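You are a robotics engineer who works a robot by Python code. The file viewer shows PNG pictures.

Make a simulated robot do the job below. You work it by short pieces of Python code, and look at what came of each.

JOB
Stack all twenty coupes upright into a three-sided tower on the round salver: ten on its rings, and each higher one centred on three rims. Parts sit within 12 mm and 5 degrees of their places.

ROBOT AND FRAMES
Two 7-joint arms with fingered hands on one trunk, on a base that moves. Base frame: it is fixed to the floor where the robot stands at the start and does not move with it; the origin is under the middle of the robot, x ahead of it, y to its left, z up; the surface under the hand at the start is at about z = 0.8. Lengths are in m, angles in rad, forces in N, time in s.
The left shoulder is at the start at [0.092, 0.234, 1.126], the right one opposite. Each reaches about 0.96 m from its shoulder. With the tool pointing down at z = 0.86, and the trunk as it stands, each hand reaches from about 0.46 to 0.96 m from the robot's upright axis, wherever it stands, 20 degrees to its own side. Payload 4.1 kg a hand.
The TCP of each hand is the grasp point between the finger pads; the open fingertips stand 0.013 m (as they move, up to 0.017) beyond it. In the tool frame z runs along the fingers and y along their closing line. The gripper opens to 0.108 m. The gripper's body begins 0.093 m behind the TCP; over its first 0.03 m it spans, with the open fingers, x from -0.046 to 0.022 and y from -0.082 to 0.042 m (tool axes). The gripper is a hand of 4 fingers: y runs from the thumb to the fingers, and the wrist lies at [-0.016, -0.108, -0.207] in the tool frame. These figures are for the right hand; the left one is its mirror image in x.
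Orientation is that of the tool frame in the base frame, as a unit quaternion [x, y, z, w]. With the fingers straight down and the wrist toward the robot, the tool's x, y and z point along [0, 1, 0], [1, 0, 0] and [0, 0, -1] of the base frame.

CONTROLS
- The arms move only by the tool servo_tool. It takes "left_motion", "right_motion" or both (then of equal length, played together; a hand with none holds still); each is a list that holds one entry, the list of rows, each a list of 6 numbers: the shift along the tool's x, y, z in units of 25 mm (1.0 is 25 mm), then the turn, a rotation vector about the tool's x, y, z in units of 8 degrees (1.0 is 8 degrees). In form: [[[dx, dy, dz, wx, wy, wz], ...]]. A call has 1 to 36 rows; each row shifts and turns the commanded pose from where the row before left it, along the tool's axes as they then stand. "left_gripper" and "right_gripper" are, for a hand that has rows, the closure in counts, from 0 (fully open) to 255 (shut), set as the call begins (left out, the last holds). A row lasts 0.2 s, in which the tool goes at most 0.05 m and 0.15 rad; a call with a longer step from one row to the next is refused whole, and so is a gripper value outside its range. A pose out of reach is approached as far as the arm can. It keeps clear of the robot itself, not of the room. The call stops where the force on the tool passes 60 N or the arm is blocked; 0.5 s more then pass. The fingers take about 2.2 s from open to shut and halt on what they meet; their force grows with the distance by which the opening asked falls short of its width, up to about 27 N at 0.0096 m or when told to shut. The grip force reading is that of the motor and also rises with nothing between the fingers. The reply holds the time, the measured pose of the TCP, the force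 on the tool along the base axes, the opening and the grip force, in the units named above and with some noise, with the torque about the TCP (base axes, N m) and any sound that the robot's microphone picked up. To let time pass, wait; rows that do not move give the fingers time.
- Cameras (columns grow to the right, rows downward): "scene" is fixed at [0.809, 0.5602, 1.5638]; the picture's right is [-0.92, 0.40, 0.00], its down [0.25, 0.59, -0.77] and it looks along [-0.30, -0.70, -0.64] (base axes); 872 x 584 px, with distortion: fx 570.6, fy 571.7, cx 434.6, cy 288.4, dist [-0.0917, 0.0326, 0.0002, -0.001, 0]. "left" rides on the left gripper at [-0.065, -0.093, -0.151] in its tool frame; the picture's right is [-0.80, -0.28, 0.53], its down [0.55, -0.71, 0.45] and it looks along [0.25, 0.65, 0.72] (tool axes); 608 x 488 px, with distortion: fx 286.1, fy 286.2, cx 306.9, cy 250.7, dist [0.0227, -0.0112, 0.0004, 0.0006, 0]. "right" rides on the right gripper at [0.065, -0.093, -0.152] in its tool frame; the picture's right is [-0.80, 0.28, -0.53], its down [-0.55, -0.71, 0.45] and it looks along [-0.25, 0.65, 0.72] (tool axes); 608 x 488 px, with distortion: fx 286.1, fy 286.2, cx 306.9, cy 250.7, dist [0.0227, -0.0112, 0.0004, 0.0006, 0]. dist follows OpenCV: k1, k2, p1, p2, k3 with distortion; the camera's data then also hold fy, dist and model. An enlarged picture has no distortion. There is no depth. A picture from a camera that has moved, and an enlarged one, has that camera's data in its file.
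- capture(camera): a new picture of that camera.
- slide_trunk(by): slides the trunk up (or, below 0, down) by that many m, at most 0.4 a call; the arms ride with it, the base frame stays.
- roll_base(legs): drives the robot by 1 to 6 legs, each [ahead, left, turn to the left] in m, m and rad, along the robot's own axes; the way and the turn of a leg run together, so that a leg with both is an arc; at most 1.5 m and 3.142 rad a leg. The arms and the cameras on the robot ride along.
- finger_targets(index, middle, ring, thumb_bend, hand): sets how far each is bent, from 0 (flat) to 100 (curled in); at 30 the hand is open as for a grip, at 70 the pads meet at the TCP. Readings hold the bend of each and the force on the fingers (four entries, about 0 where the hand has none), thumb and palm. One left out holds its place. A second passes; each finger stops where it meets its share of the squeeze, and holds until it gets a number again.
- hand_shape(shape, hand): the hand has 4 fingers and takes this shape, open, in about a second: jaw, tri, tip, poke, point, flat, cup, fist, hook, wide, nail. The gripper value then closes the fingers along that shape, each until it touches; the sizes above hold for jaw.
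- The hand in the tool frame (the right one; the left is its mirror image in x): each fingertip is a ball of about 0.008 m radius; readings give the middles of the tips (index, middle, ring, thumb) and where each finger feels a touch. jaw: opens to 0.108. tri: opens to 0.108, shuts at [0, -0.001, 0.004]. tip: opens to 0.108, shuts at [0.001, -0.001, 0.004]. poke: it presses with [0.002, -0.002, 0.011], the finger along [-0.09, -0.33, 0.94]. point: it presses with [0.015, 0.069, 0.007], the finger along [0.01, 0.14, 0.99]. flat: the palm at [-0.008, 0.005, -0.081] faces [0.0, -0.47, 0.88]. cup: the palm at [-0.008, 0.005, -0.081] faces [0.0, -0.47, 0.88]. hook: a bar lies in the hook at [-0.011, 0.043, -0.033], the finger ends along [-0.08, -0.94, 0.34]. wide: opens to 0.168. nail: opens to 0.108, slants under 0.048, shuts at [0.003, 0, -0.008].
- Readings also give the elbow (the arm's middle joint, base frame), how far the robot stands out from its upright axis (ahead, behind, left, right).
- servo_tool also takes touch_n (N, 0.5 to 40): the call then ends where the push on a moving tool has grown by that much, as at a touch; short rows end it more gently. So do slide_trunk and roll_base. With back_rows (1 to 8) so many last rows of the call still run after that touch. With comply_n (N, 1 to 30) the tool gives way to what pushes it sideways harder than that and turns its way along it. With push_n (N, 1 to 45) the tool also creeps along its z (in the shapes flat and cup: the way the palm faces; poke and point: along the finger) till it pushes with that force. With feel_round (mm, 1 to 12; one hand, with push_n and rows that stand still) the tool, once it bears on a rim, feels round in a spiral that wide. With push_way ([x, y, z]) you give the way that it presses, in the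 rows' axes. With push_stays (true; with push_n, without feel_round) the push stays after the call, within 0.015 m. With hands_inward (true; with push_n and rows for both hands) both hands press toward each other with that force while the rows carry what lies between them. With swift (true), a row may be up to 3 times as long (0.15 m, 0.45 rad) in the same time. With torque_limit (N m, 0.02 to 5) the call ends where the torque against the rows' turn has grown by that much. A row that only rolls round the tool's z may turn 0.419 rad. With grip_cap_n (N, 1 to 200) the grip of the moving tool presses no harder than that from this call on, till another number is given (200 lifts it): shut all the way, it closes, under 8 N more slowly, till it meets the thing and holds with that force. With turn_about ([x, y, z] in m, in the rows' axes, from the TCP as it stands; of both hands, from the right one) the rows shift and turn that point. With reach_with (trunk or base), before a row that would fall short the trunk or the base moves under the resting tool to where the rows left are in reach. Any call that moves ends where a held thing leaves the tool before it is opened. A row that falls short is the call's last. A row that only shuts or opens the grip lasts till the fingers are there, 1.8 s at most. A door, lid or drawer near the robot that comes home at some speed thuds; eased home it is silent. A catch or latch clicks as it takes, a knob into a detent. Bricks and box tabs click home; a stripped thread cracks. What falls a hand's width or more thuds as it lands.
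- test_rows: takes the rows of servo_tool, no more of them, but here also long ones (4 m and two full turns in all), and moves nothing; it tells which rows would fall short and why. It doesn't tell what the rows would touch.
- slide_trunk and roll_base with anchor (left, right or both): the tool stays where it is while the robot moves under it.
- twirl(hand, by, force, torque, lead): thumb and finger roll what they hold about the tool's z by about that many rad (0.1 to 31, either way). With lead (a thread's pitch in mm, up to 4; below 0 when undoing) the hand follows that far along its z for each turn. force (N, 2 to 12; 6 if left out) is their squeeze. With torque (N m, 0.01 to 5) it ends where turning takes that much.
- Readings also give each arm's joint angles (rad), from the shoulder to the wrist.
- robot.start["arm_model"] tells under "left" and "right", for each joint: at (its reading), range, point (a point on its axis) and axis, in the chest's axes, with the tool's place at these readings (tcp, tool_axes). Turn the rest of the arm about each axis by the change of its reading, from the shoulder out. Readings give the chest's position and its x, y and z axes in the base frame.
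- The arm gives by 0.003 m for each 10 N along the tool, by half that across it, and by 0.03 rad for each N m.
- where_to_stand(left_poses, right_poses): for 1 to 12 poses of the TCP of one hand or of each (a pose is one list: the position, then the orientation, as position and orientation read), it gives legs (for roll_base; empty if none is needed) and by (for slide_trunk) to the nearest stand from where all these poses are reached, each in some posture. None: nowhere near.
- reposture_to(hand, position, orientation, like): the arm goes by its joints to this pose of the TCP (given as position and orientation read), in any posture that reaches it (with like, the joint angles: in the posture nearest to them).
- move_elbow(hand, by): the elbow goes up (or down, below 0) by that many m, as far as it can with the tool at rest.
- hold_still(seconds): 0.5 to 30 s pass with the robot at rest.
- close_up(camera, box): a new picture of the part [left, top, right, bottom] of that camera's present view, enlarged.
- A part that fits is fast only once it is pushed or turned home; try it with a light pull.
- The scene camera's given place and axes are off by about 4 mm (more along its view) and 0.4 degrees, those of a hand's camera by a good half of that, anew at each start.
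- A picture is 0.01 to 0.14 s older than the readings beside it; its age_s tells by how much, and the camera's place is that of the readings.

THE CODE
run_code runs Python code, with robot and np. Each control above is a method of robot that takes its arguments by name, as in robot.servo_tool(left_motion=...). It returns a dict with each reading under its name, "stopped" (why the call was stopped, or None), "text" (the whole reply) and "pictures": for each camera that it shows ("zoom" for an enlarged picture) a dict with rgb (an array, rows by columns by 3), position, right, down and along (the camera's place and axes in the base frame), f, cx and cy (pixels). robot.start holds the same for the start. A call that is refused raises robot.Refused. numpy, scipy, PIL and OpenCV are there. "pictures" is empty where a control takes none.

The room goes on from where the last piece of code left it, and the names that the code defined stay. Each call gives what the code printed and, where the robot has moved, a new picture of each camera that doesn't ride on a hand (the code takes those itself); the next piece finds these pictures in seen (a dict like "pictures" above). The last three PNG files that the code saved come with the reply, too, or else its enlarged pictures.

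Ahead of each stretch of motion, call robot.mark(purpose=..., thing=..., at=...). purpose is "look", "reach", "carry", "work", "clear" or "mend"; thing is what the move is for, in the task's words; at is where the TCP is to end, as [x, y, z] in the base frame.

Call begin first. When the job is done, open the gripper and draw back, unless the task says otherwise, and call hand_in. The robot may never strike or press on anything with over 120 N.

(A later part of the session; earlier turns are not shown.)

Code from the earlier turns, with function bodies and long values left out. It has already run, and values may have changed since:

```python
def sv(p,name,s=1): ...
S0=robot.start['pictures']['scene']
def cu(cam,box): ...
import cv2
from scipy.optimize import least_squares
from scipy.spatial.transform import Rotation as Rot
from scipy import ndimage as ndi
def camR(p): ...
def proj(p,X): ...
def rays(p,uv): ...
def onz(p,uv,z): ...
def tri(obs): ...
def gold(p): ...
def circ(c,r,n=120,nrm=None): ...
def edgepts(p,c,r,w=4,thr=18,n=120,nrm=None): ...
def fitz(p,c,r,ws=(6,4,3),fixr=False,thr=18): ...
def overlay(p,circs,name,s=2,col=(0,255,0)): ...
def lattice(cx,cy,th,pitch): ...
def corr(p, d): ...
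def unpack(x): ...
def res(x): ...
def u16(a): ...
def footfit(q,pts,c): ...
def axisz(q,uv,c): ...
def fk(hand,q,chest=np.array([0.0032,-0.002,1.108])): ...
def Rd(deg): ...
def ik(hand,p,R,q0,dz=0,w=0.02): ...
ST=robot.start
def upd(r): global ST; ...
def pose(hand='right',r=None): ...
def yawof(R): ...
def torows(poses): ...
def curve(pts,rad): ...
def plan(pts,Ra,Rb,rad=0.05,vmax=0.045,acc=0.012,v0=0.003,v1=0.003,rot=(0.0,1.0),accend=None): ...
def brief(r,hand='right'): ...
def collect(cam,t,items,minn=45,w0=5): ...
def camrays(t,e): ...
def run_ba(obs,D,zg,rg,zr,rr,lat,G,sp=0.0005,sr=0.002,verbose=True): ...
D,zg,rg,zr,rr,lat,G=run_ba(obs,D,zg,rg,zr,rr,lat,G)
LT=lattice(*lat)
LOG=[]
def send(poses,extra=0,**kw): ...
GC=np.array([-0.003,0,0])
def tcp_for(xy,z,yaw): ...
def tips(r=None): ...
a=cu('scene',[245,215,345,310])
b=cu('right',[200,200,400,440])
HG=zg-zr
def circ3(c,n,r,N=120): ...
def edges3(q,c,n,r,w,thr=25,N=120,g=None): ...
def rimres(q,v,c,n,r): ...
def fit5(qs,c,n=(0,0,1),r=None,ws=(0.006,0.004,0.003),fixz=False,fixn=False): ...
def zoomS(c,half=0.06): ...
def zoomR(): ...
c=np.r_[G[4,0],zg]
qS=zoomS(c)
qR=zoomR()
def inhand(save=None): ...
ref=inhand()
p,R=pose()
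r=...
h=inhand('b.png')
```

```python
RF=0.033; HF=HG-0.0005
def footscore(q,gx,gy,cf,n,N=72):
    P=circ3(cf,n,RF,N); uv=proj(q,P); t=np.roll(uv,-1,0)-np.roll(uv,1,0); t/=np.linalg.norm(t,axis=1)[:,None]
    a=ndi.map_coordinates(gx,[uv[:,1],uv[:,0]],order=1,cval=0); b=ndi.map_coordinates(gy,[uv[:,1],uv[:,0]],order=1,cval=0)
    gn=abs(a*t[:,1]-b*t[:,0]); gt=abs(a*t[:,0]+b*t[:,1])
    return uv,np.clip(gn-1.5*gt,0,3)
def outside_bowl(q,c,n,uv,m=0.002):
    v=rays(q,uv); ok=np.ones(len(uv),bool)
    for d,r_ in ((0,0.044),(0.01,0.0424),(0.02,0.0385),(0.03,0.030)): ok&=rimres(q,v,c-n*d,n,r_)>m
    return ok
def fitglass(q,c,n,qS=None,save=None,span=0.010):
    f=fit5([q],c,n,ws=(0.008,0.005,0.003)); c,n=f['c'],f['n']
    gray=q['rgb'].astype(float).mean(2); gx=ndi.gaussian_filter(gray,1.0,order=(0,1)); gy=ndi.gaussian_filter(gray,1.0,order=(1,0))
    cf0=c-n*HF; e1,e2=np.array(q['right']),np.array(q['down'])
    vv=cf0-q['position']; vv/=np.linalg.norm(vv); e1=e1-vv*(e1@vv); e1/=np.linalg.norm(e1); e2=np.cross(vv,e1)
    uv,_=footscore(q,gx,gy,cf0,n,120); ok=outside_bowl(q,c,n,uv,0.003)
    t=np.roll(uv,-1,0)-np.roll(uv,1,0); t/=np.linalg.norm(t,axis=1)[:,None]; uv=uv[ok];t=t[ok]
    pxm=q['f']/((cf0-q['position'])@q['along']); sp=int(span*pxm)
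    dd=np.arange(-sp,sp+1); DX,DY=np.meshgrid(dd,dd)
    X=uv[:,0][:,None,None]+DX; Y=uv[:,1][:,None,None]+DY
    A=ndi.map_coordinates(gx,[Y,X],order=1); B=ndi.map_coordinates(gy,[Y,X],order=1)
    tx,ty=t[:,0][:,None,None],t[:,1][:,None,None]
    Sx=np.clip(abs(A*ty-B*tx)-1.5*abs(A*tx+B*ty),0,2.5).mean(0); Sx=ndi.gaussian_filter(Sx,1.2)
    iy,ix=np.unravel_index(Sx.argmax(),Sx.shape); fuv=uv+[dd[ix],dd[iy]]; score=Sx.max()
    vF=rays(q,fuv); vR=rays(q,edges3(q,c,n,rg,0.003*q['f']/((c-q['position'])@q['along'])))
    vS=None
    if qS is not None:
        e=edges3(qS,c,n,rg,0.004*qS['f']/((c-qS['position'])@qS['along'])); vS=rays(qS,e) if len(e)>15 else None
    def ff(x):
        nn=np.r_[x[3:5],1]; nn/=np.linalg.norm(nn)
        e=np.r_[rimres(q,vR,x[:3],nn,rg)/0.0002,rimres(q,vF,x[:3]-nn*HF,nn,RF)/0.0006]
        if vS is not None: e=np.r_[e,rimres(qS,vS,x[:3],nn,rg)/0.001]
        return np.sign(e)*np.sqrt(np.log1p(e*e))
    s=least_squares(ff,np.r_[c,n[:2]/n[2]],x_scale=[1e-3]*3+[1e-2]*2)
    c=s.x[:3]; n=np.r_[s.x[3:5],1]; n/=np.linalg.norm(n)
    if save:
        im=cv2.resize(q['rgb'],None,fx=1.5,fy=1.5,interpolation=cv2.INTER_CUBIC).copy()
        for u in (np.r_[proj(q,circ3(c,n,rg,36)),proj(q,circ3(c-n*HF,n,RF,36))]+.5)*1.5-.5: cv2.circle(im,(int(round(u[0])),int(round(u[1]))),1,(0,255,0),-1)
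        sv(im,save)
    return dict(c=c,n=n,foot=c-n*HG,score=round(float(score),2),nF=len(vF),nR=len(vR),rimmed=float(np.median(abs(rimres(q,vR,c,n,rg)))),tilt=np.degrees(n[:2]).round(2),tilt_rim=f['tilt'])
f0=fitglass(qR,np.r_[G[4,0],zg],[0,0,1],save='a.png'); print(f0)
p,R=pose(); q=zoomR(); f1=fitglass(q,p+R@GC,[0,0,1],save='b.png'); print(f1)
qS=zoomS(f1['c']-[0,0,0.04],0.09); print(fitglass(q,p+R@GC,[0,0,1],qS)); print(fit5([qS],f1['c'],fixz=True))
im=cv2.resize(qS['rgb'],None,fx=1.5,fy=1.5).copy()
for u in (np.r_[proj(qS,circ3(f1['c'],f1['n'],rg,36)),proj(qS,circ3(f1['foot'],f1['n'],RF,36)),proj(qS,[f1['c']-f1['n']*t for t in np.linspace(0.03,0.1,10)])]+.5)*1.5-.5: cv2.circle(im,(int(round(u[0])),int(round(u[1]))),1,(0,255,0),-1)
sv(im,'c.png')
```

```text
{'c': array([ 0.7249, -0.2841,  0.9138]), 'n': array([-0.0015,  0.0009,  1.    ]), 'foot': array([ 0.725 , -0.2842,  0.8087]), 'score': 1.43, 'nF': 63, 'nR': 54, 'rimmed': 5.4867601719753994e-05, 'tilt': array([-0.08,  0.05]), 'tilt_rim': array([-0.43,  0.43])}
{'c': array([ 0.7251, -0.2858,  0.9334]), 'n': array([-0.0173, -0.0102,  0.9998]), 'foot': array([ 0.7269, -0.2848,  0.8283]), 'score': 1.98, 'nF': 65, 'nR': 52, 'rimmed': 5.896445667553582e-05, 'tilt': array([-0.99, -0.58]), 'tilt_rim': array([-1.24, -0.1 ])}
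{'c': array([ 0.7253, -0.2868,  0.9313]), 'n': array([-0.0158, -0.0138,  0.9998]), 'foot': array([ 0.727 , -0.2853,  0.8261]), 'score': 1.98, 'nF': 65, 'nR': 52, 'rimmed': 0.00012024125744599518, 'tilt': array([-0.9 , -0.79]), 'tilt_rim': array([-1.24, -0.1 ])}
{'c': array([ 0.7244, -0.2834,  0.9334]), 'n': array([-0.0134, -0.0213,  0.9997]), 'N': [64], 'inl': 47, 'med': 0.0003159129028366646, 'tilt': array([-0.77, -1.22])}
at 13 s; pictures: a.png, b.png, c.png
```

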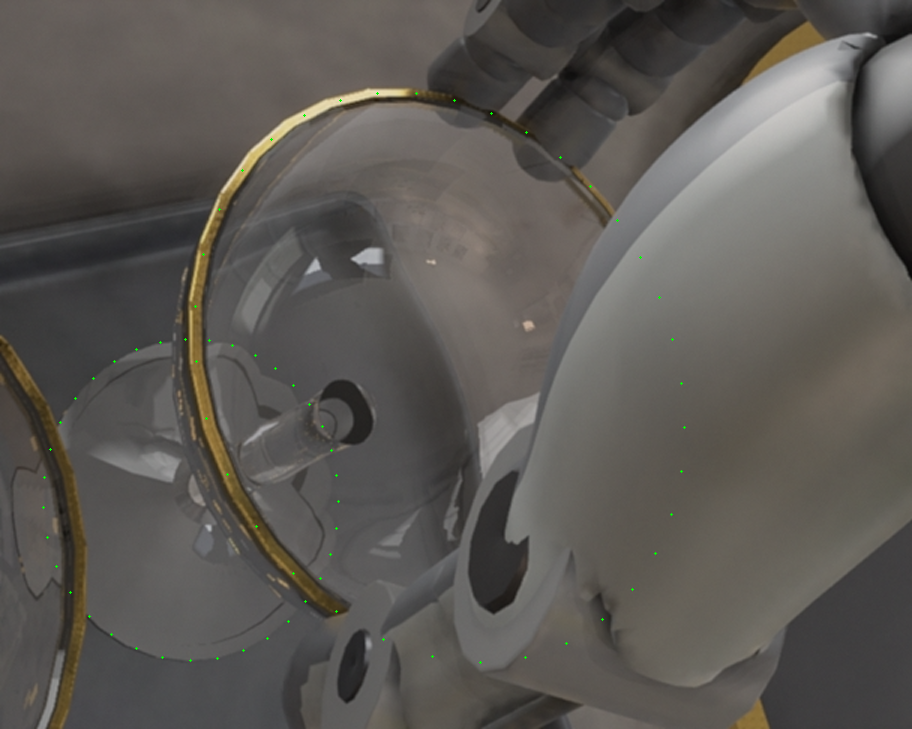

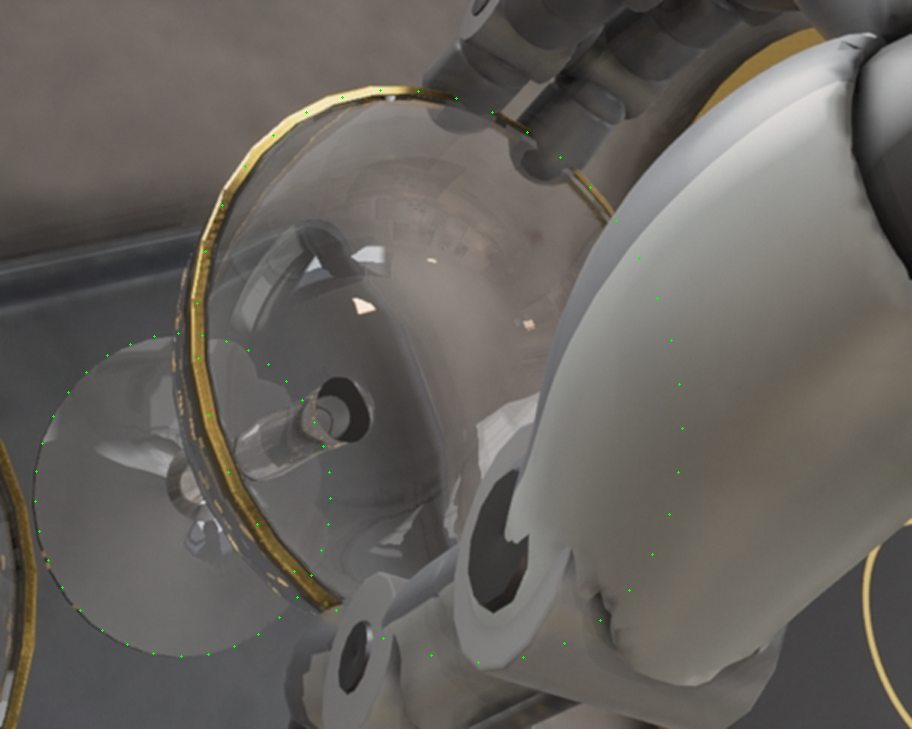

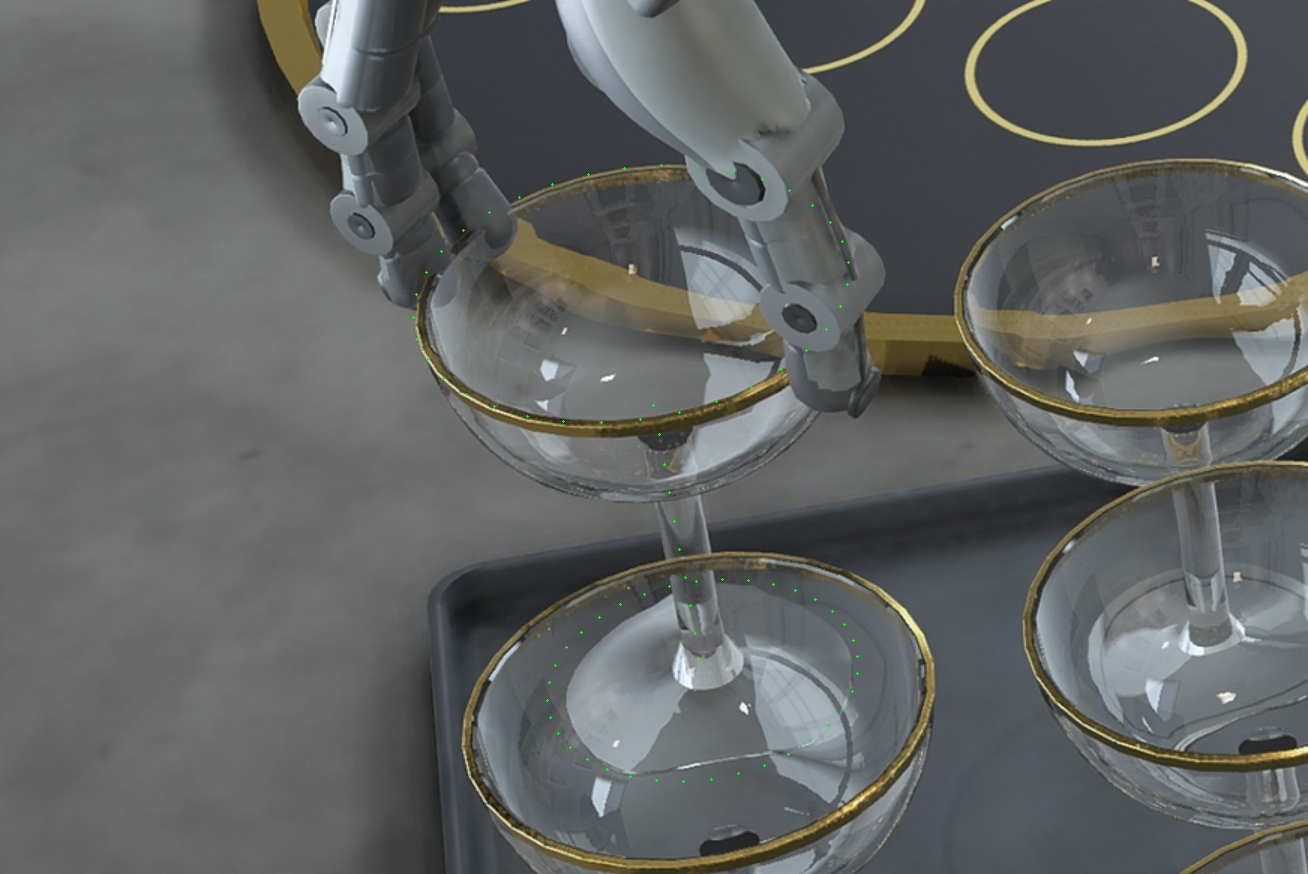

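```python
PROF=np.array([(0,0.033),(0.002,0.033),(0.004,0.02),(0.008,0.006),(0.03,0.004),(0.05,0.004),(0.066,0.005),(0.069,0.016),(0.074,0.027),(0.080,0.035),(0.086,0.039),(0.092,0.0414),(0.099,0.043),(0.1057,0.0443)])
_h=np.linspace(0,0.1057,54); PR=np.c_[np.interp(_h,PROF[:,0],PROF[:,1]),_h]
WORLD={('g',i,j):np.r_[G[i,j],zr] for i in range(5) for j in range(4)}   # foot centres
def dist_glass(P,foot):
    P=np.atleast_2d(P); rho=np.linalg.norm(P[:,:2]-foot[:2],axis=1); h=P[:,2]-foot[2]
    dr=np.clip(rho[:,None]-PR[None,:,0],0,None); dz=h[:,None]-PR[None,:,1]
    return np.sqrt(dr**2+dz**2).min(1)
def glass_glass(fa,fb):
    d=np.linalg.norm(fa[:2]-fb[:2])
    if d>0.2: return d-0.089
    dr=np.clip(d-PR[:,None,0]-PR[None,:,0],0,None); dz=(fa[2]+PR[:,None,1])-(fb[2]+PR[None,:,1])
    return np.sqrt(dr**2+dz**2).min()
def fingerpts(y):
    # balls of 8 mm along index, middle, thumb for a tip distance y
    return np.array([[0.0105,y,0.005],[0.011,y+0.004,-0.012],[0.011,y+0.006,-0.03],[-0.0105,y,0.004],[-0.011,y+0.007,-0.012],[-0.011,y+0.012,-0.03],[-0.006,-y-0.001,0.003],[-0.006,-y,-0.014],[-0.006,-y+0.004,-0.03]])
def check(poses,y,held=None,skip=(),sub=3):
    worst=(9,None); wg=(9,None)
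    for k in range(len(poses)-1):
        for u in np.arange(1,sub+1)/sub:
            p=poses[k][0]*(1-u)+poses[k+1][0]*u; R=poses[k+1][1] if u>.5 else poses[k][1]
            F=p+fingerpts(y)@R.T
            for key,ft in WORLD.items():
                if key in skip or np.linalg.norm(ft[:2]-p[:2])>0.2: continue
                d=dist_glass(F,ft).min()-0.008
                if d<worst[0]: worst=(round(float(d),4),key,k)
                if held is not None:
                    d=glass_glass(p+R@held,ft)
                    if d<wg[0]: wg=(round(float(d),4),key,k)
    return worst,wg
def reach_ok(poses):
    t=robot.test_rows(right_motion=[torows(poses)])['text']
    if 'every row is in reach' not in t: print(t); return False
    return True
del WORLD['g',4,0]
p,R=pose(); HELD=R.T@(f1['foot']-p); HN=R.T@f1['n']
def upright(yaw,nt):
    R=Rd(yaw); n=R@nt; ax=np.cross(n,[0,0,1.]); return Rot.from_rotvec(ax).as_matrix()@R
Rt=upright(-53,HN); tgt=np.r_[LT[0,1],zr+0.012]-Rt@HELD
pl=plan([p,np.r_[p[:2],0.975],np.r_[tgt[:2],0.975],tgt],R,Rt,rad=[(0.035,0.07),(0.07,0.04)],vmax=0.04)
print(len(pl),check(pl,0.049,HELD),tgt)
assert reach_ok(pl)
r=send(pl); brief(r)
q=zoomR(); p,R=pose(); f1=fitglass(q,p+R@GC,[0,0,1],save='b.png'); print(f1, R.T@(f1['foot']-p),HELD, f1['foot'][:2]-LT[0,1])
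qS=zoomS(f1['c']-[0,0,0.05],0.09); sv(qS,'a.png',1.4); print(fit5([qS],f1['c'],fixz=True))
```

```text
14 ((0.0292, ('g', 4, 1), 0), (0.0221, ('g', 3, 0), 0)) [ 0.6471 -0.5569  0.9245]
t 16.7 stop None p [ 0.6483 -0.5552  0.9227] yaw -53.2 zax [-0.0228 -0.0076] F [-0.4, 0.3, -0.9] open 0.0817 gf 10.2 ff [3.7, 5.4, 0.0, 0.0, 9.0, 0.1] elb [0.2617, -0.5751, 1.2125] q [0.86, 1.339, -0.92, 1.417, -2.241, 1.257, -1.834] chest z 1.2303 []
{'c': array([ 0.6466, -0.5594,  0.922 ]), 'n': array([ 0.0154, -0.0011,  0.9999]), 'foot': array([ 0.645 , -0.5593,  0.8169]), 'score': 2.21, 'nF': 64, 'nR': 50, 'rimmed': 9.861313040948616e-05, 'tilt': array([ 0.88, -0.06]), 'tilt_rim': array([-1.29,  0.74])} [-0.0027  0.0021  0.1059] [-0.0019  0.002   0.1035] [0.0005 0.0014]
{'c': array([ 0.6448, -0.5584,  0.922 ]), 'n': array([ 0.0319, -0.006 ,  0.9995]), 'N': [53], 'inl': 38, 'med': 0.0002643641980019998, 'tilt': array([ 1.83, -0.34])}
at 17 s; pictures: scene, b.png, a.png
```

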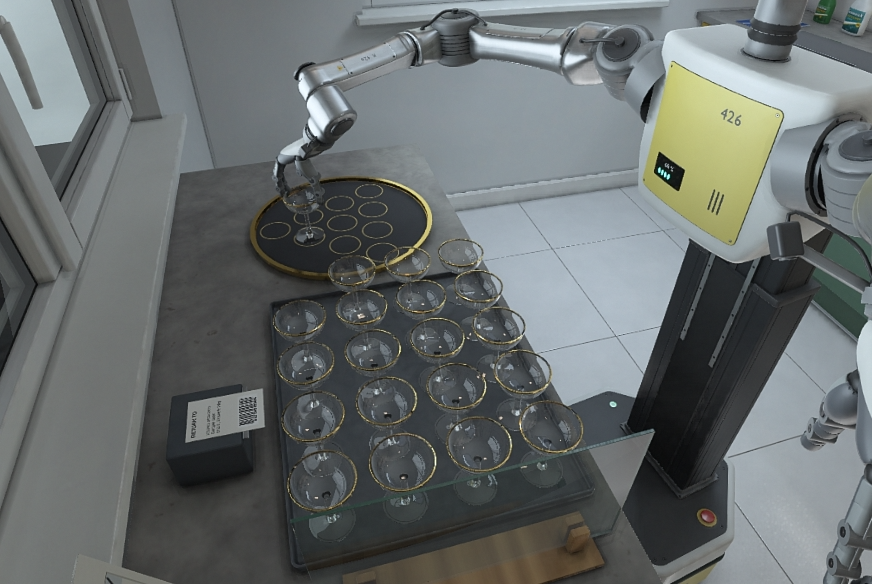

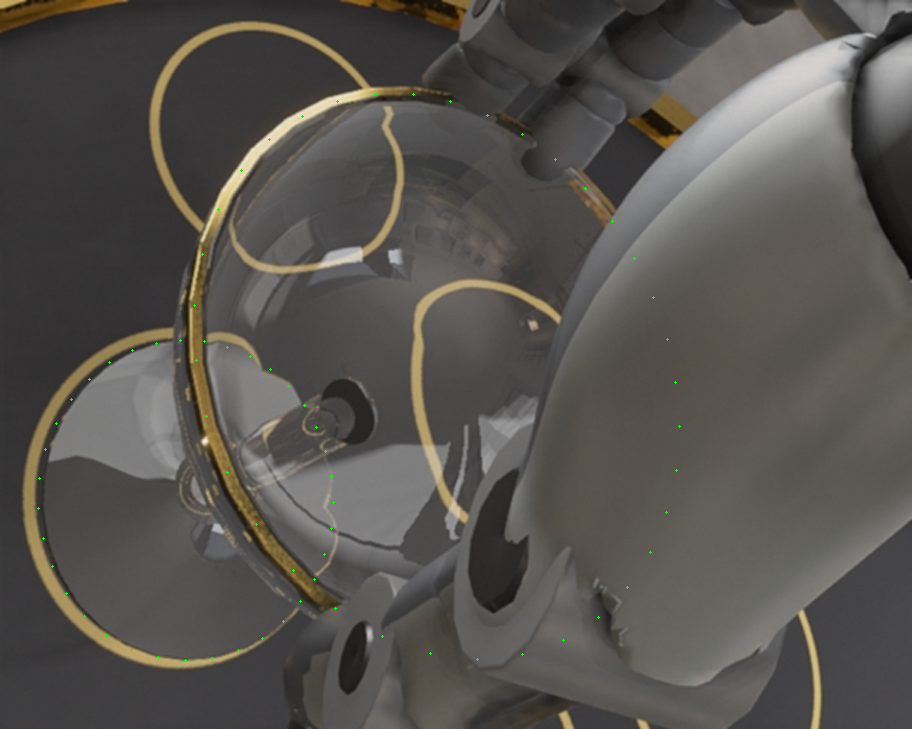

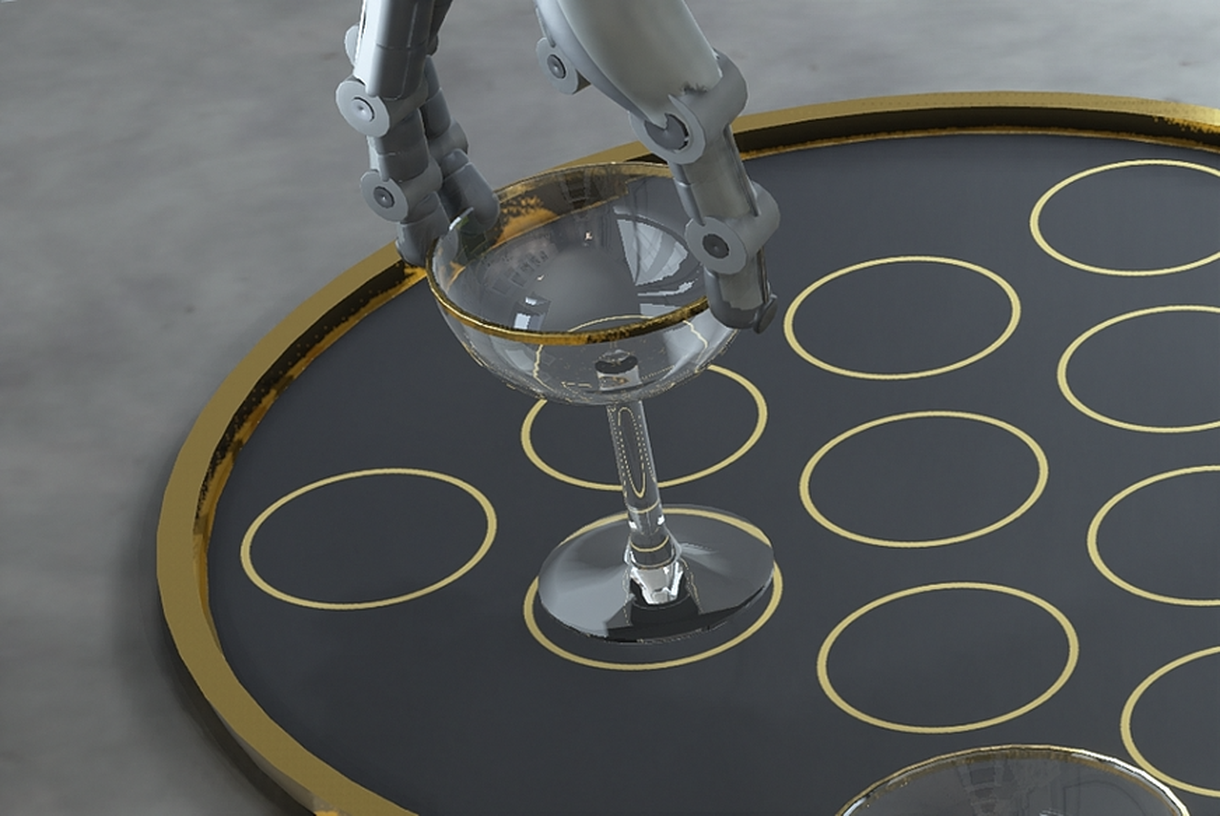

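```python
def footshift(q,c,n,span,mask_bowl=True):
    gray=q['rgb'].astype(float).mean(2); gx=ndi.gaussian_filter(gray,1.0,order=(0,1)); gy=ndi.gaussian_filter(gray,1.0,order=(1,0))
    gm=ndi.binary_dilation(gold(q)>28,iterations=3); gx[gm]=0; gy[gm]=0
    cf0=c-n*HF
    uv=proj(q,circ3(cf0,n,RF,120)); ok=outside_bowl(q,c,n,uv,0.003)
    t=np.roll(uv,-1,0)-np.roll(uv,1,0); t/=np.linalg.norm(t,axis=1)[:,None]; uv=uv[ok];t=t[ok]
    pxm=q['f']/((cf0-q['position'])@q['along']); sp=int(span*pxm)
    dd=np.arange(-sp,sp+1); DX,DY=np.meshgrid(dd,dd)
    X=uv[:,0][:,None,None]+DX; Y=uv[:,1][:,None,None]+DY
    A=ndi.map_coordinates(gx,[Y,X],order=1); B=ndi.map_coordinates(gy,[Y,X],order=1)
    tx,ty=t[:,0][:,None,None],t[:,1][:,None,None]
    Sx=np.clip(abs(A*ty-B*tx)-1.5*abs(A*tx+B*ty),0,2.5).mean(0); Sx=ndi.gaussian_filter(Sx,1.2)
    iy,ix=np.unravel_index(Sx.argmax(),Sx.shape)
    return uv+[dd[ix],dd[iy]],float(Sx.max())
def draw(q,c,n,name,s=1.5):
    im=cv2.resize(q['rgb'],None,fx=s,fy=s,interpolation=cv2.INTER_CUBIC).copy()
    for u in (np.r_[proj(q,circ3(c,n,rg,36)),proj(q,circ3(c-n*HF,n,RF,36)),proj(q,[c-n*t for t in np.linspace(0.038,0.1,5)])]+.5)*s-.5: cv2.circle(im,(int(round(u[0])),int(round(u[1]))),1,(0,255,0),-1)
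    if name: sv(im,name)
    return im
def fitglass(q,c,n,qS=None,save=None,span=0.007):
    n0=np.array(n,float); f=fit5([q],c,n,ws=(0.006,0.004,0.0025)); c,n=f['c'],f['n']
    fuv,score=footshift(q,c,n,span)
    vF=rays(q,fuv); vR=rays(q,edges3(q,c,n,rg,0.0025*q['f']/((c-q['position'])@q['along'])))
    vS=vSF=None;scS=0
    if qS is not None:
        e=edges3(qS,c,n,rg,0.004*qS['f']/((c-qS['position'])@qS['along'])); vS=rays(qS,e) if len(e)>15 else None
    def ff(x):
        nn=np.r_[x[3:5],1]; nn/=np.linalg.norm(nn)
        e=np.r_[rimres(q,vR,x[:3],nn,rg)/0.0002,rimres(q,vF,x[:3]-nn*HF,nn,RF)/0.0006]
        if vS is not None: e=np.r_[e,rimres(qS,vS,x[:3],nn,rg)/0.001]
        return np.sign(e)*np.sqrt(np.log1p(e*e))
    s=least_squares(ff,np.r_[c,n[:2]/n[2]],x_scale=[1e-3]*3+[1e-2]*2)
    c=s.x[:3]; n=np.r_[s.x[3:5],1]; n/=np.linalg.norm(n)
    if save: draw(q,c,n,save)
    return dict(c=c,n=n,foot=c-n*HG,score=round(score,2),nR=len(vR),rimmed=round(float(np.median(abs(rimres(q,vR,c,n,rg)))),5),tilt=np.degrees(n[:2]).round(2),tilt_rim=f['tilt'])
f1=fitglass(q,p+R@GC,[0,0,1]); print(f1, R.T@(f1['foot']-p), f1['foot'][:2]-LT[0,1])
draw(qS,f1['c'],f1['n'],'a.png'); draw(q,f1['c'],f1['n'],'b.png')
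```

```text
{'c': array([ 0.6465, -0.559 ,  0.9233]), 'n': array([0.015 , 0.0119, 0.9998]), 'foot': array([ 0.6449, -0.5603,  0.8182]), 'score': 1.45, 'nR': 50, 'rimmed': 8e-05, 'tilt': array([0.86, 0.68]), 'tilt_rim': array([-1.28,  0.73])} [-0.0034  0.0028  0.1046] [0.0004 0.0004]
at 17 s; pictures: a.png, b.png
```

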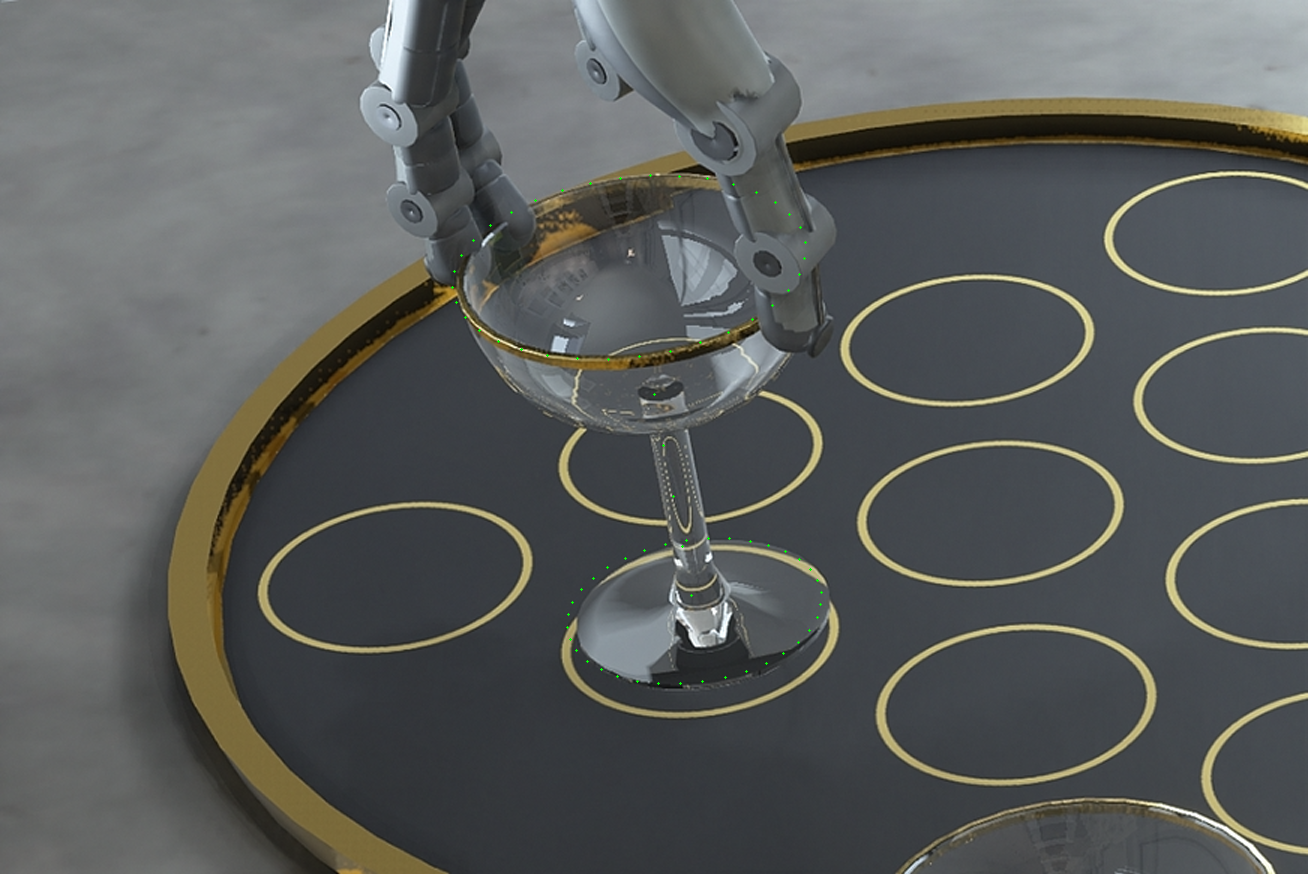

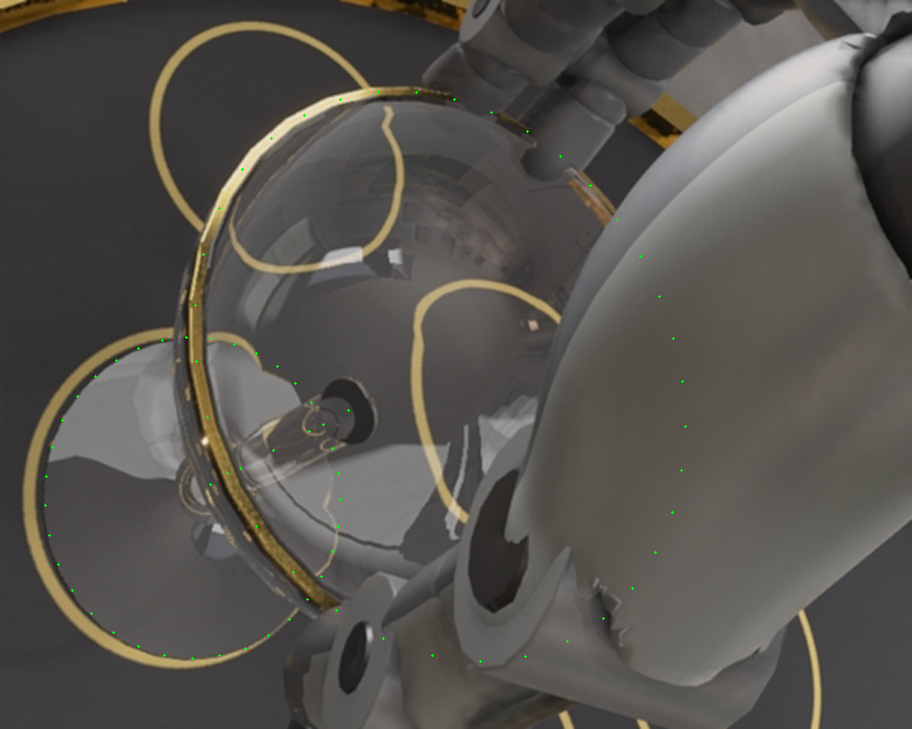

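```python
def lower(dxy,dn,steps,**kw):
    """shift by dxy and turn upright by rotvec dn about the foot during the first rows, while going down by steps"""
    p,R=pose(); ft=p+R@np.array([-0.003,0.001,0.104]); poses=[(p,R)]; z=0; m=max(1,min(2,len(steps)-1))
    for k,s_ in enumerate(steps):
        z+=s_; u=min(1,(k+1)/m); Q=Rot.from_rotvec(np.array(dn)*u).as_matrix()
        poses.append((ft+np.r_[np.array(dxy)*u,-z]+Q@(p-ft),Q@R))
    return send(poses,**kw)
dn=np.cross(f1['n'],[0,0,1.])*0.8
r=lower([0.0006,-0.0004],dn,[0.003,0.003,0.0015,0.001,0.001,0.001,0.001,0.001],touch_n=2); brief(r); print(r['text'][:300])
q=zoomR(); p,R=pose(); f2=fitglass(q,p+R@GC,[0,0,1],save='b.png'); print(f2, R.T@(f2['foot']-p), f2['foot'][:2]-LT[0,1])
qS=zoomS(f2['c']-[0,0,0.05],0.09); sv(qS,'a.png',1.4)
```

```text
t 18.5 stop stopped in row 7 (right hand): the force on the tool changed by as much as was asked; the commanded pose now lies on the row's line, as far along as the tool got p [ 0.6455 -0.5585  0.9147] yaw -53.0 zax [-0.0101 -0.0013] F [1.0, -0.1, 0.4] open 0.0795 gf 10.2 ff [3.5, 5.1, 0.0, 0.0, 8.8, 0.0] elb [0.2586, -0.5795, 1.2077] q [0.841, 1.34, -0.922, 1.419, -2.248, 1.229, -1.82] chest z 1.2303 []
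time: 18.5
left_position: [0.4486, 0.4809, 1.1707]
left_orientation: [0.302, 0.953, -0.002, 0.001]
left_contact_force: [0.6, -0.7, 0.4]
left_wrist_torque: [-0.01, -0.02, -0.02]
left_opening: 0.1076
left_gripper_force: 0.1
left_shape: jaw
left_bend: [30.0, 30.0, 30.0, 30.0]
left_finger forces: [0.1, 
{'c': array([ 0.6443, -0.5621,  0.9141]), 'n': array([-0.0056,  0.0057,  1.    ]), 'foot': array([ 0.6449, -0.5627,  0.8089]), 'score': 1.08, 'nR': 51, 'rimmed': 9e-05, 'tilt': array([-0.32,  0.32]), 'tilt_rim': array([-2.04,  0.12])} [-0.0021  0.0036  0.1058] [ 0.0004 -0.0021]
at 19 s; pictures: scene, b.png, a.png
```

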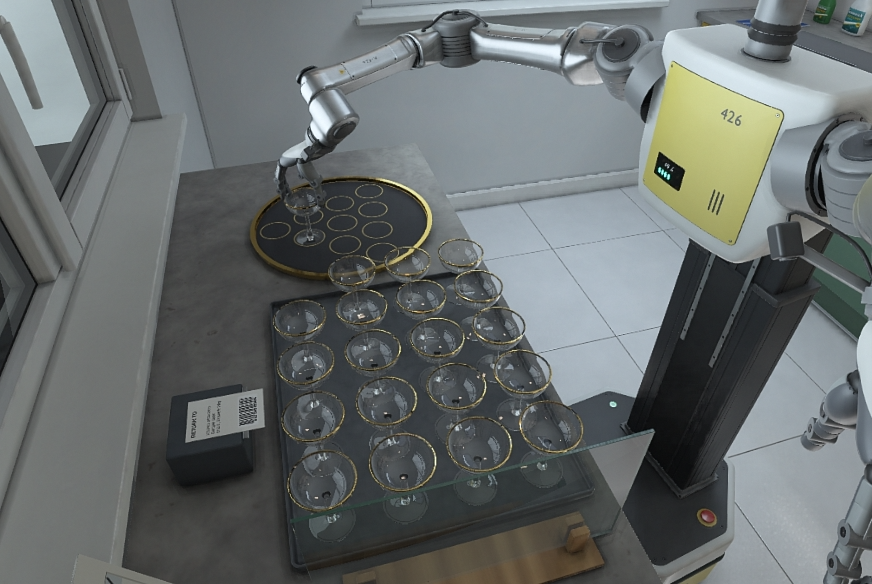

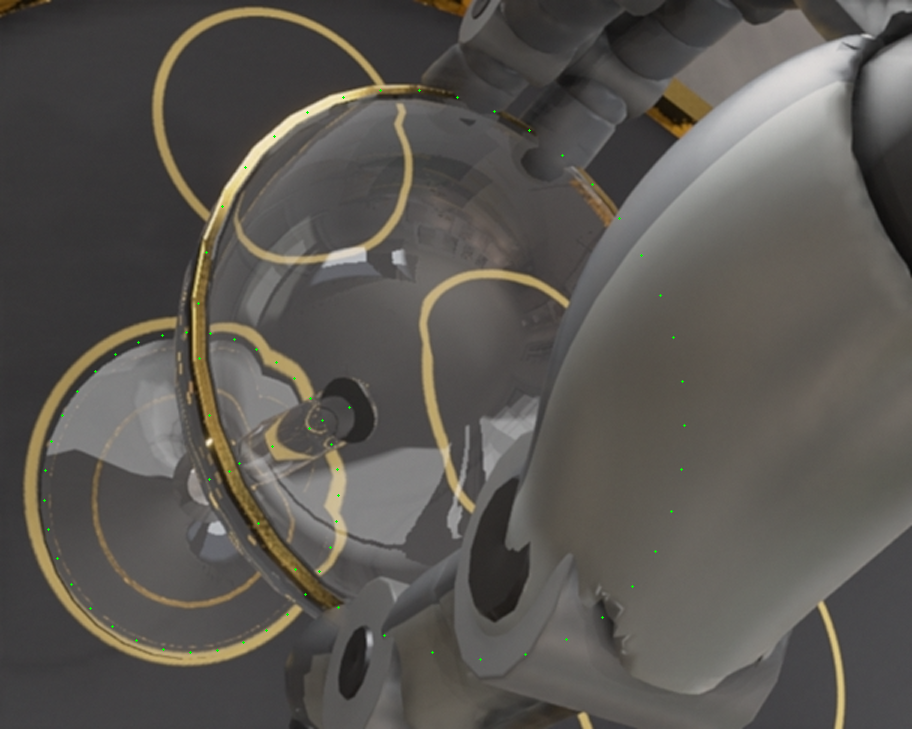

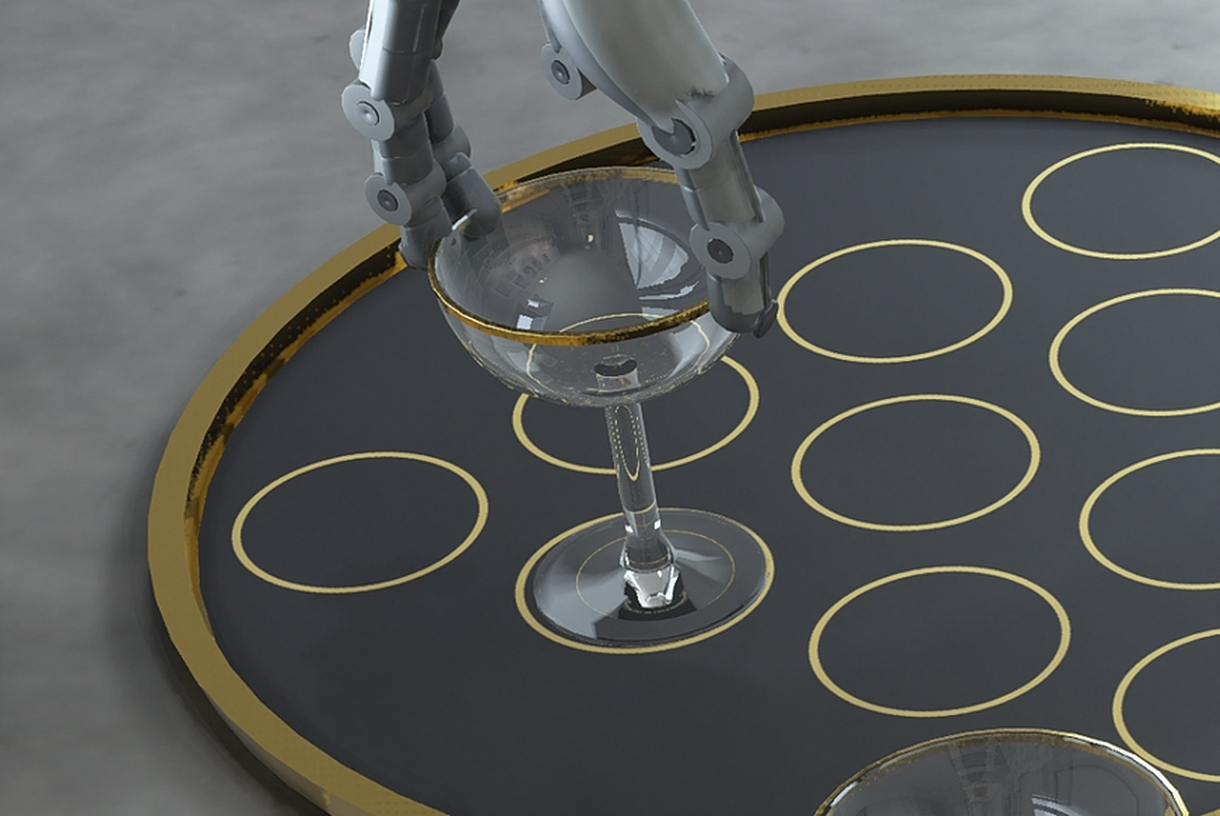

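```python
robot.mark(purpose='clear',thing='first coupe',at=[0.6455,-0.5585,0.96])
r=upd(robot.servo_tool(right_motion=[[[0.]*6]],right_gripper=18)); brief(r); print(r['right_fingertips'],r.get('right_touch'),r['right_mean force'])
q=zoomR(); p,R=pose(); f2=fitglass(q,p+R@GC,[0,0,1],save='b.png'); print(f2, R.T@(f2['foot']-p), f2['foot'][:2]-LT[0,1])
qS=zoomS(f2['c']-[0,0,0.05],0.09); sv(qS,'a.png',1.4); print(fit5([qS],np.r_[LT[0,1],zg],fixz=True,fixn=True),LT[0,1])
```

```text
t 20.2 stop None p [ 0.6456 -0.5584  0.9145] yaw -53.0 zax [-0.0101 -0.0013] F [-0.1, 0.6, 0.1] open 0.0994 gf 0.1 ff [0.0, 0.0, 0.1, 0.0, 0.0, 0.0] elb [0.2586, -0.5795, 1.2077] q [0.841, 1.34, -0.922, 1.419, -2.246, 1.229, -1.82] chest z 1.2303 []
[[0.0101, 0.0573, 0.0051], [-0.0088, 0.058, 0.0042], [-0.0266, -0.0079, -0.06], [-0.0067, -0.0577, 0.0022]] None [-0.04, -0.14, 0.03]
{'c': array([ 0.6441, -0.5617,  0.9145]), 'n': array([-0.0045,  0.0063,  1.    ]), 'foot': array([ 0.6446, -0.5624,  0.8094]), 'score': 0.99, 'nR': 55, 'rimmed': 8e-05, 'tilt': array([-0.26,  0.36]), 'tilt_rim': array([-0.69,  0.63])} [-0.0023  0.0031  0.1051] [ 0.0001 -0.0017]
{'c': array([ 0.6435, -0.5613,  0.9142]), 'n': array([-0., -0.,  1.]), 'N': [60], 'inl': 27, 'med': 0.0005786614347314187, 'tilt': array([-0., -0.])} [ 0.6445 -0.5607]
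at 20 s; pictures: scene, b.png, a.png
```

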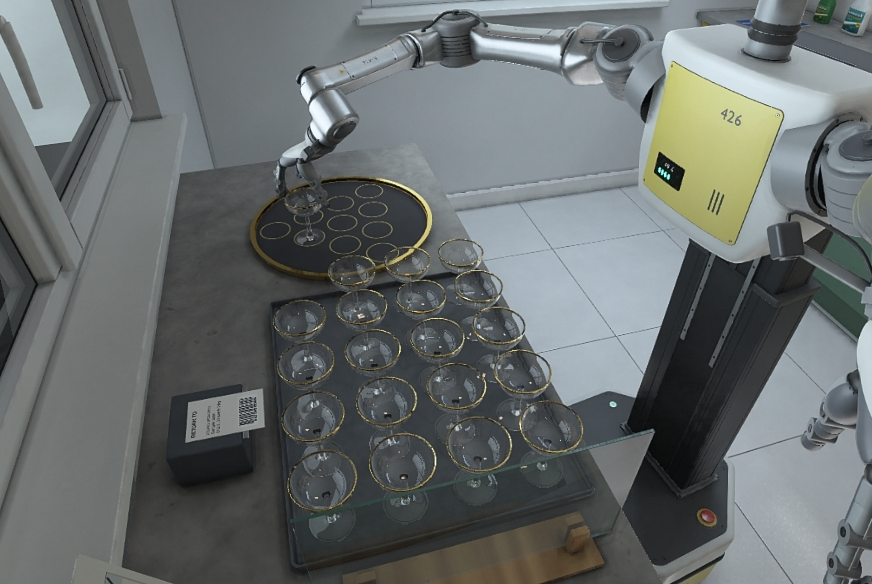

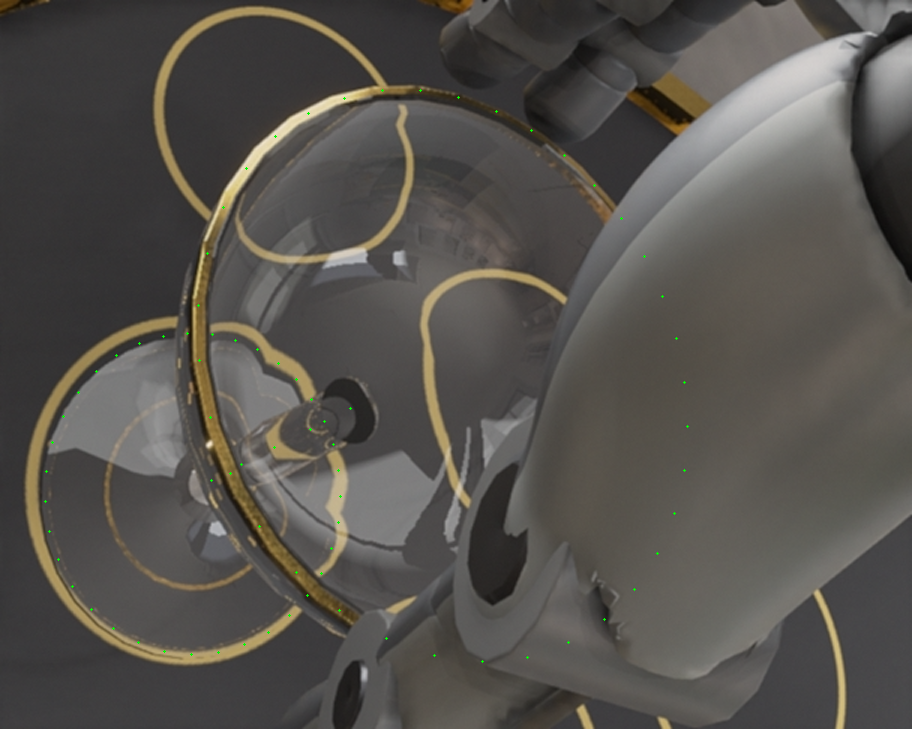

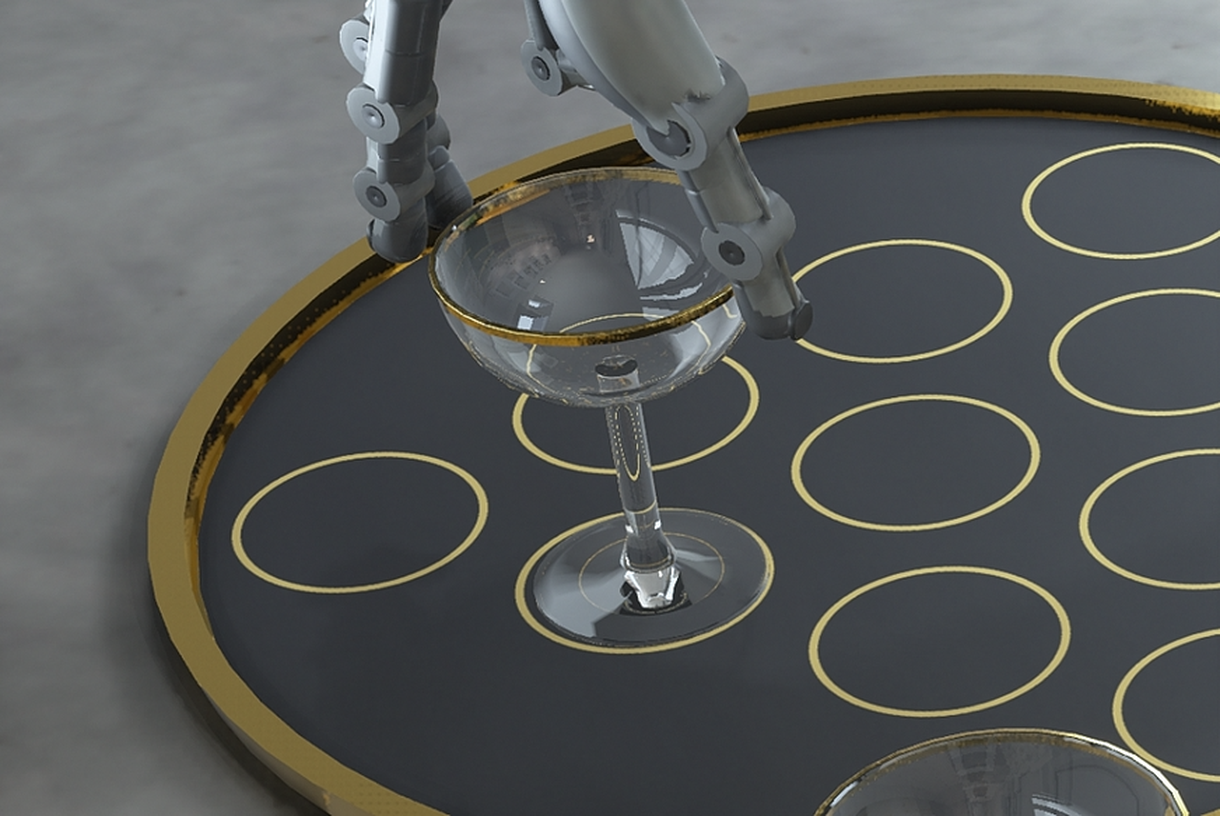

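```python
WORLD['t',1,0,1]=np.r_[0.6436,-0.5615,zr]
CMD=list(pose())
def sendc(poses,alpha=0.3,extra=0,**kw):
    """poses[0] is CMD; keeps track of the commanded pose"""
    global CMD
    r=send(poses,extra=extra,**kw); p,R=pose(); pc,Rc=poses[-1]
    e=p-pc; er=Rot.from_matrix(R@Rc.T).as_rotvec()
    if r['stopped']: CMD=[np.r_[pc[:2]+alpha*e[:2],p[2]],Rot.from_rotvec(alpha*er).as_matrix()@Rc]
    else: CMD=[pc+alpha*e,Rot.from_rotvec(alpha*er).as_matrix()@Rc]
    LOG.append((pc,Rc,p,R))
    print('  t',r['time'],'stop',(r['stopped'] or '')[:70],'p',p,'err mm',(e*1000).round(1),'deg',np.degrees(er).round(2),'F',r['right_contact_force'],'elb',r['right_elbow'],'q',r['right_joint angles'],'chest',r['chest position'][2])
    for line in r['text'].split('\n'):
        if 'sound' in line.lower() or 'heard' in line.lower() or 'micro' in line.lower(): print('  SOUND',line)
    return r
ZGRIP=0.9115
def near_top(a,b,rad=0.14,skip=()):
    top=zr
    for k,ft in WORLD.items():
        if k in skip: continue
        d=b[:2]-a[:2]; t=np.clip((ft[:2]-a[:2])@d/max(d@d,1e-9),0,1)
        if np.linalg.norm(a[:2]+t*d-ft[:2])<rad: top=max(top,ft[2]+0.106)
    return top
def plan_pick(key,yaw,start=None,zc=None):
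    p,R=start or CMD; tgt=tcp_for(WORLD[key][:2],ZGRIP,yaw)
    z1=zc or max(near_top(p,tgt),p[2])+0.06
    z2=ZGRIP+0.075
    # come down gradually once clear of the tower
    for z2 in np.arange(ZGRIP+0.075,z1+0.08,0.02):
        pl=plan([p,np.r_[p[:2],z1],np.r_[tgt[:2],z2],tgt],R,Rd(yaw),rad=[(z1-p[2]-0.022,0.08),(0.09,z2-ZGRIP-0.028)],rot=(0.04,0.93),accend=0.007)
        hs=[k for k,(pp,_) in enumerate(pl) if np.linalg.norm(pp[:2]-p[:2])>0.004 and np.linalg.norm(pp[:2]-tgt[:2])>0.004]
        mid=check(pl[hs[0]:hs[-1]+1],0.062)[0]
        if mid[0]>0.017: break
    return pl,tgt,mid
def go_pick(key,yaw,name,zc=None,grip=0):
    pl,tgt,mid=plan_pick(key,yaw,zc=zc)
    end=check(pl[-5:],0.062,skip=(key,))[0]
    print('pick',key,'rows',len(pl)-1,'transit',mid,'end',end)
    assert mid[0]>0.012 and end[0]>0.004 and len(pl)<=37 and reach_ok(pl)
    robot.mark(purpose='reach',thing=name,at=tgt.tolist())
    r=sendc(pl,right_gripper=grip)
    assert not r['stopped']
    p,R=pose(); f=fitglass(zoomR(),WORLD[key]+[0,0,HG],[0,0,1])
    t=R.T@(f['c']-p); print('  glass in tool',t,'tilt',f['tilt'],'vs map',((f['c']-WORLD[key]-[0,0,HG])*1000).round(1),f['score'],f['nR'])
    return t
def grab(key,cap=7):
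    r=upd(robot.servo_tool(right_motion=[[[0.]*6]],right_gripper=255,grip_cap_n=cap))
    print('  grab t',r['time'],r['right_opening'],r['right_finger forces'],r['right_fingertips'])
    assert 0.075<r['right_opening']<0.092
    del WORLD[key]
def survey(keys=None,save=None):
    for k in keys or [k for k in WORLD if k[0]=='t']:
        c=WORLD[k]+[0,0,HG]; f=fit5([zoomS(c)],c,fixz=True,fixn=True,ws=(0.005,0.003,0.0025))
        print(k,None if f is None else (f['c'],((f['c']-c)[:2]*1000).round(1),f['N'],f['inl']))
t=go_pick(('g',4,1),-53,'second coupe')
survey(); sv(zoomR(),'b.png')
```

```text
pick ('g', 4, 1) rows 15 transit (0.0362, ('t', 1, 0, 1), 0) end (0.0205, ('g', 4, 2), 2)
  t 23.7 stop  p [ 0.6231 -0.2673  0.917 ] err mm [1.5 0.3 5.5] deg [-0.65 -0.58 -0.53] F [-2.1, -1.9, 8.7] elb [0.3816, -0.478, 1.1729] q [1.077, 0.951, -1.075, 1.768, -2.388, 1.777, -1.278] chest 1.2317
Traceback (most recent call last):
  File "code26", line 55, in <module>
    t=go_pick(('g',4,1),-53,'second coupe')
  File "code26", line 43, in go_pick
    p,R=pose(); f=fitglass(zoomR(),WORLD[key]+[0,0,HG],[0,0,1])
                  ~~~~~~~~^^^^^^^^^^^^^^^^^^^^^^^^^^^^^^^^^^^^^
  File "code23", line 22, in fitglass
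    n0=np.array(n,float); f=fit5([q],c,n,ws=(0.006,0.004,0.0025)); c,n=f['c'],f['n']
                                                                       ~^^^^^
TypeError: 'NoneType' object is not subscriptable
at 24 s; pictures: scene, 100_zoom.png
```

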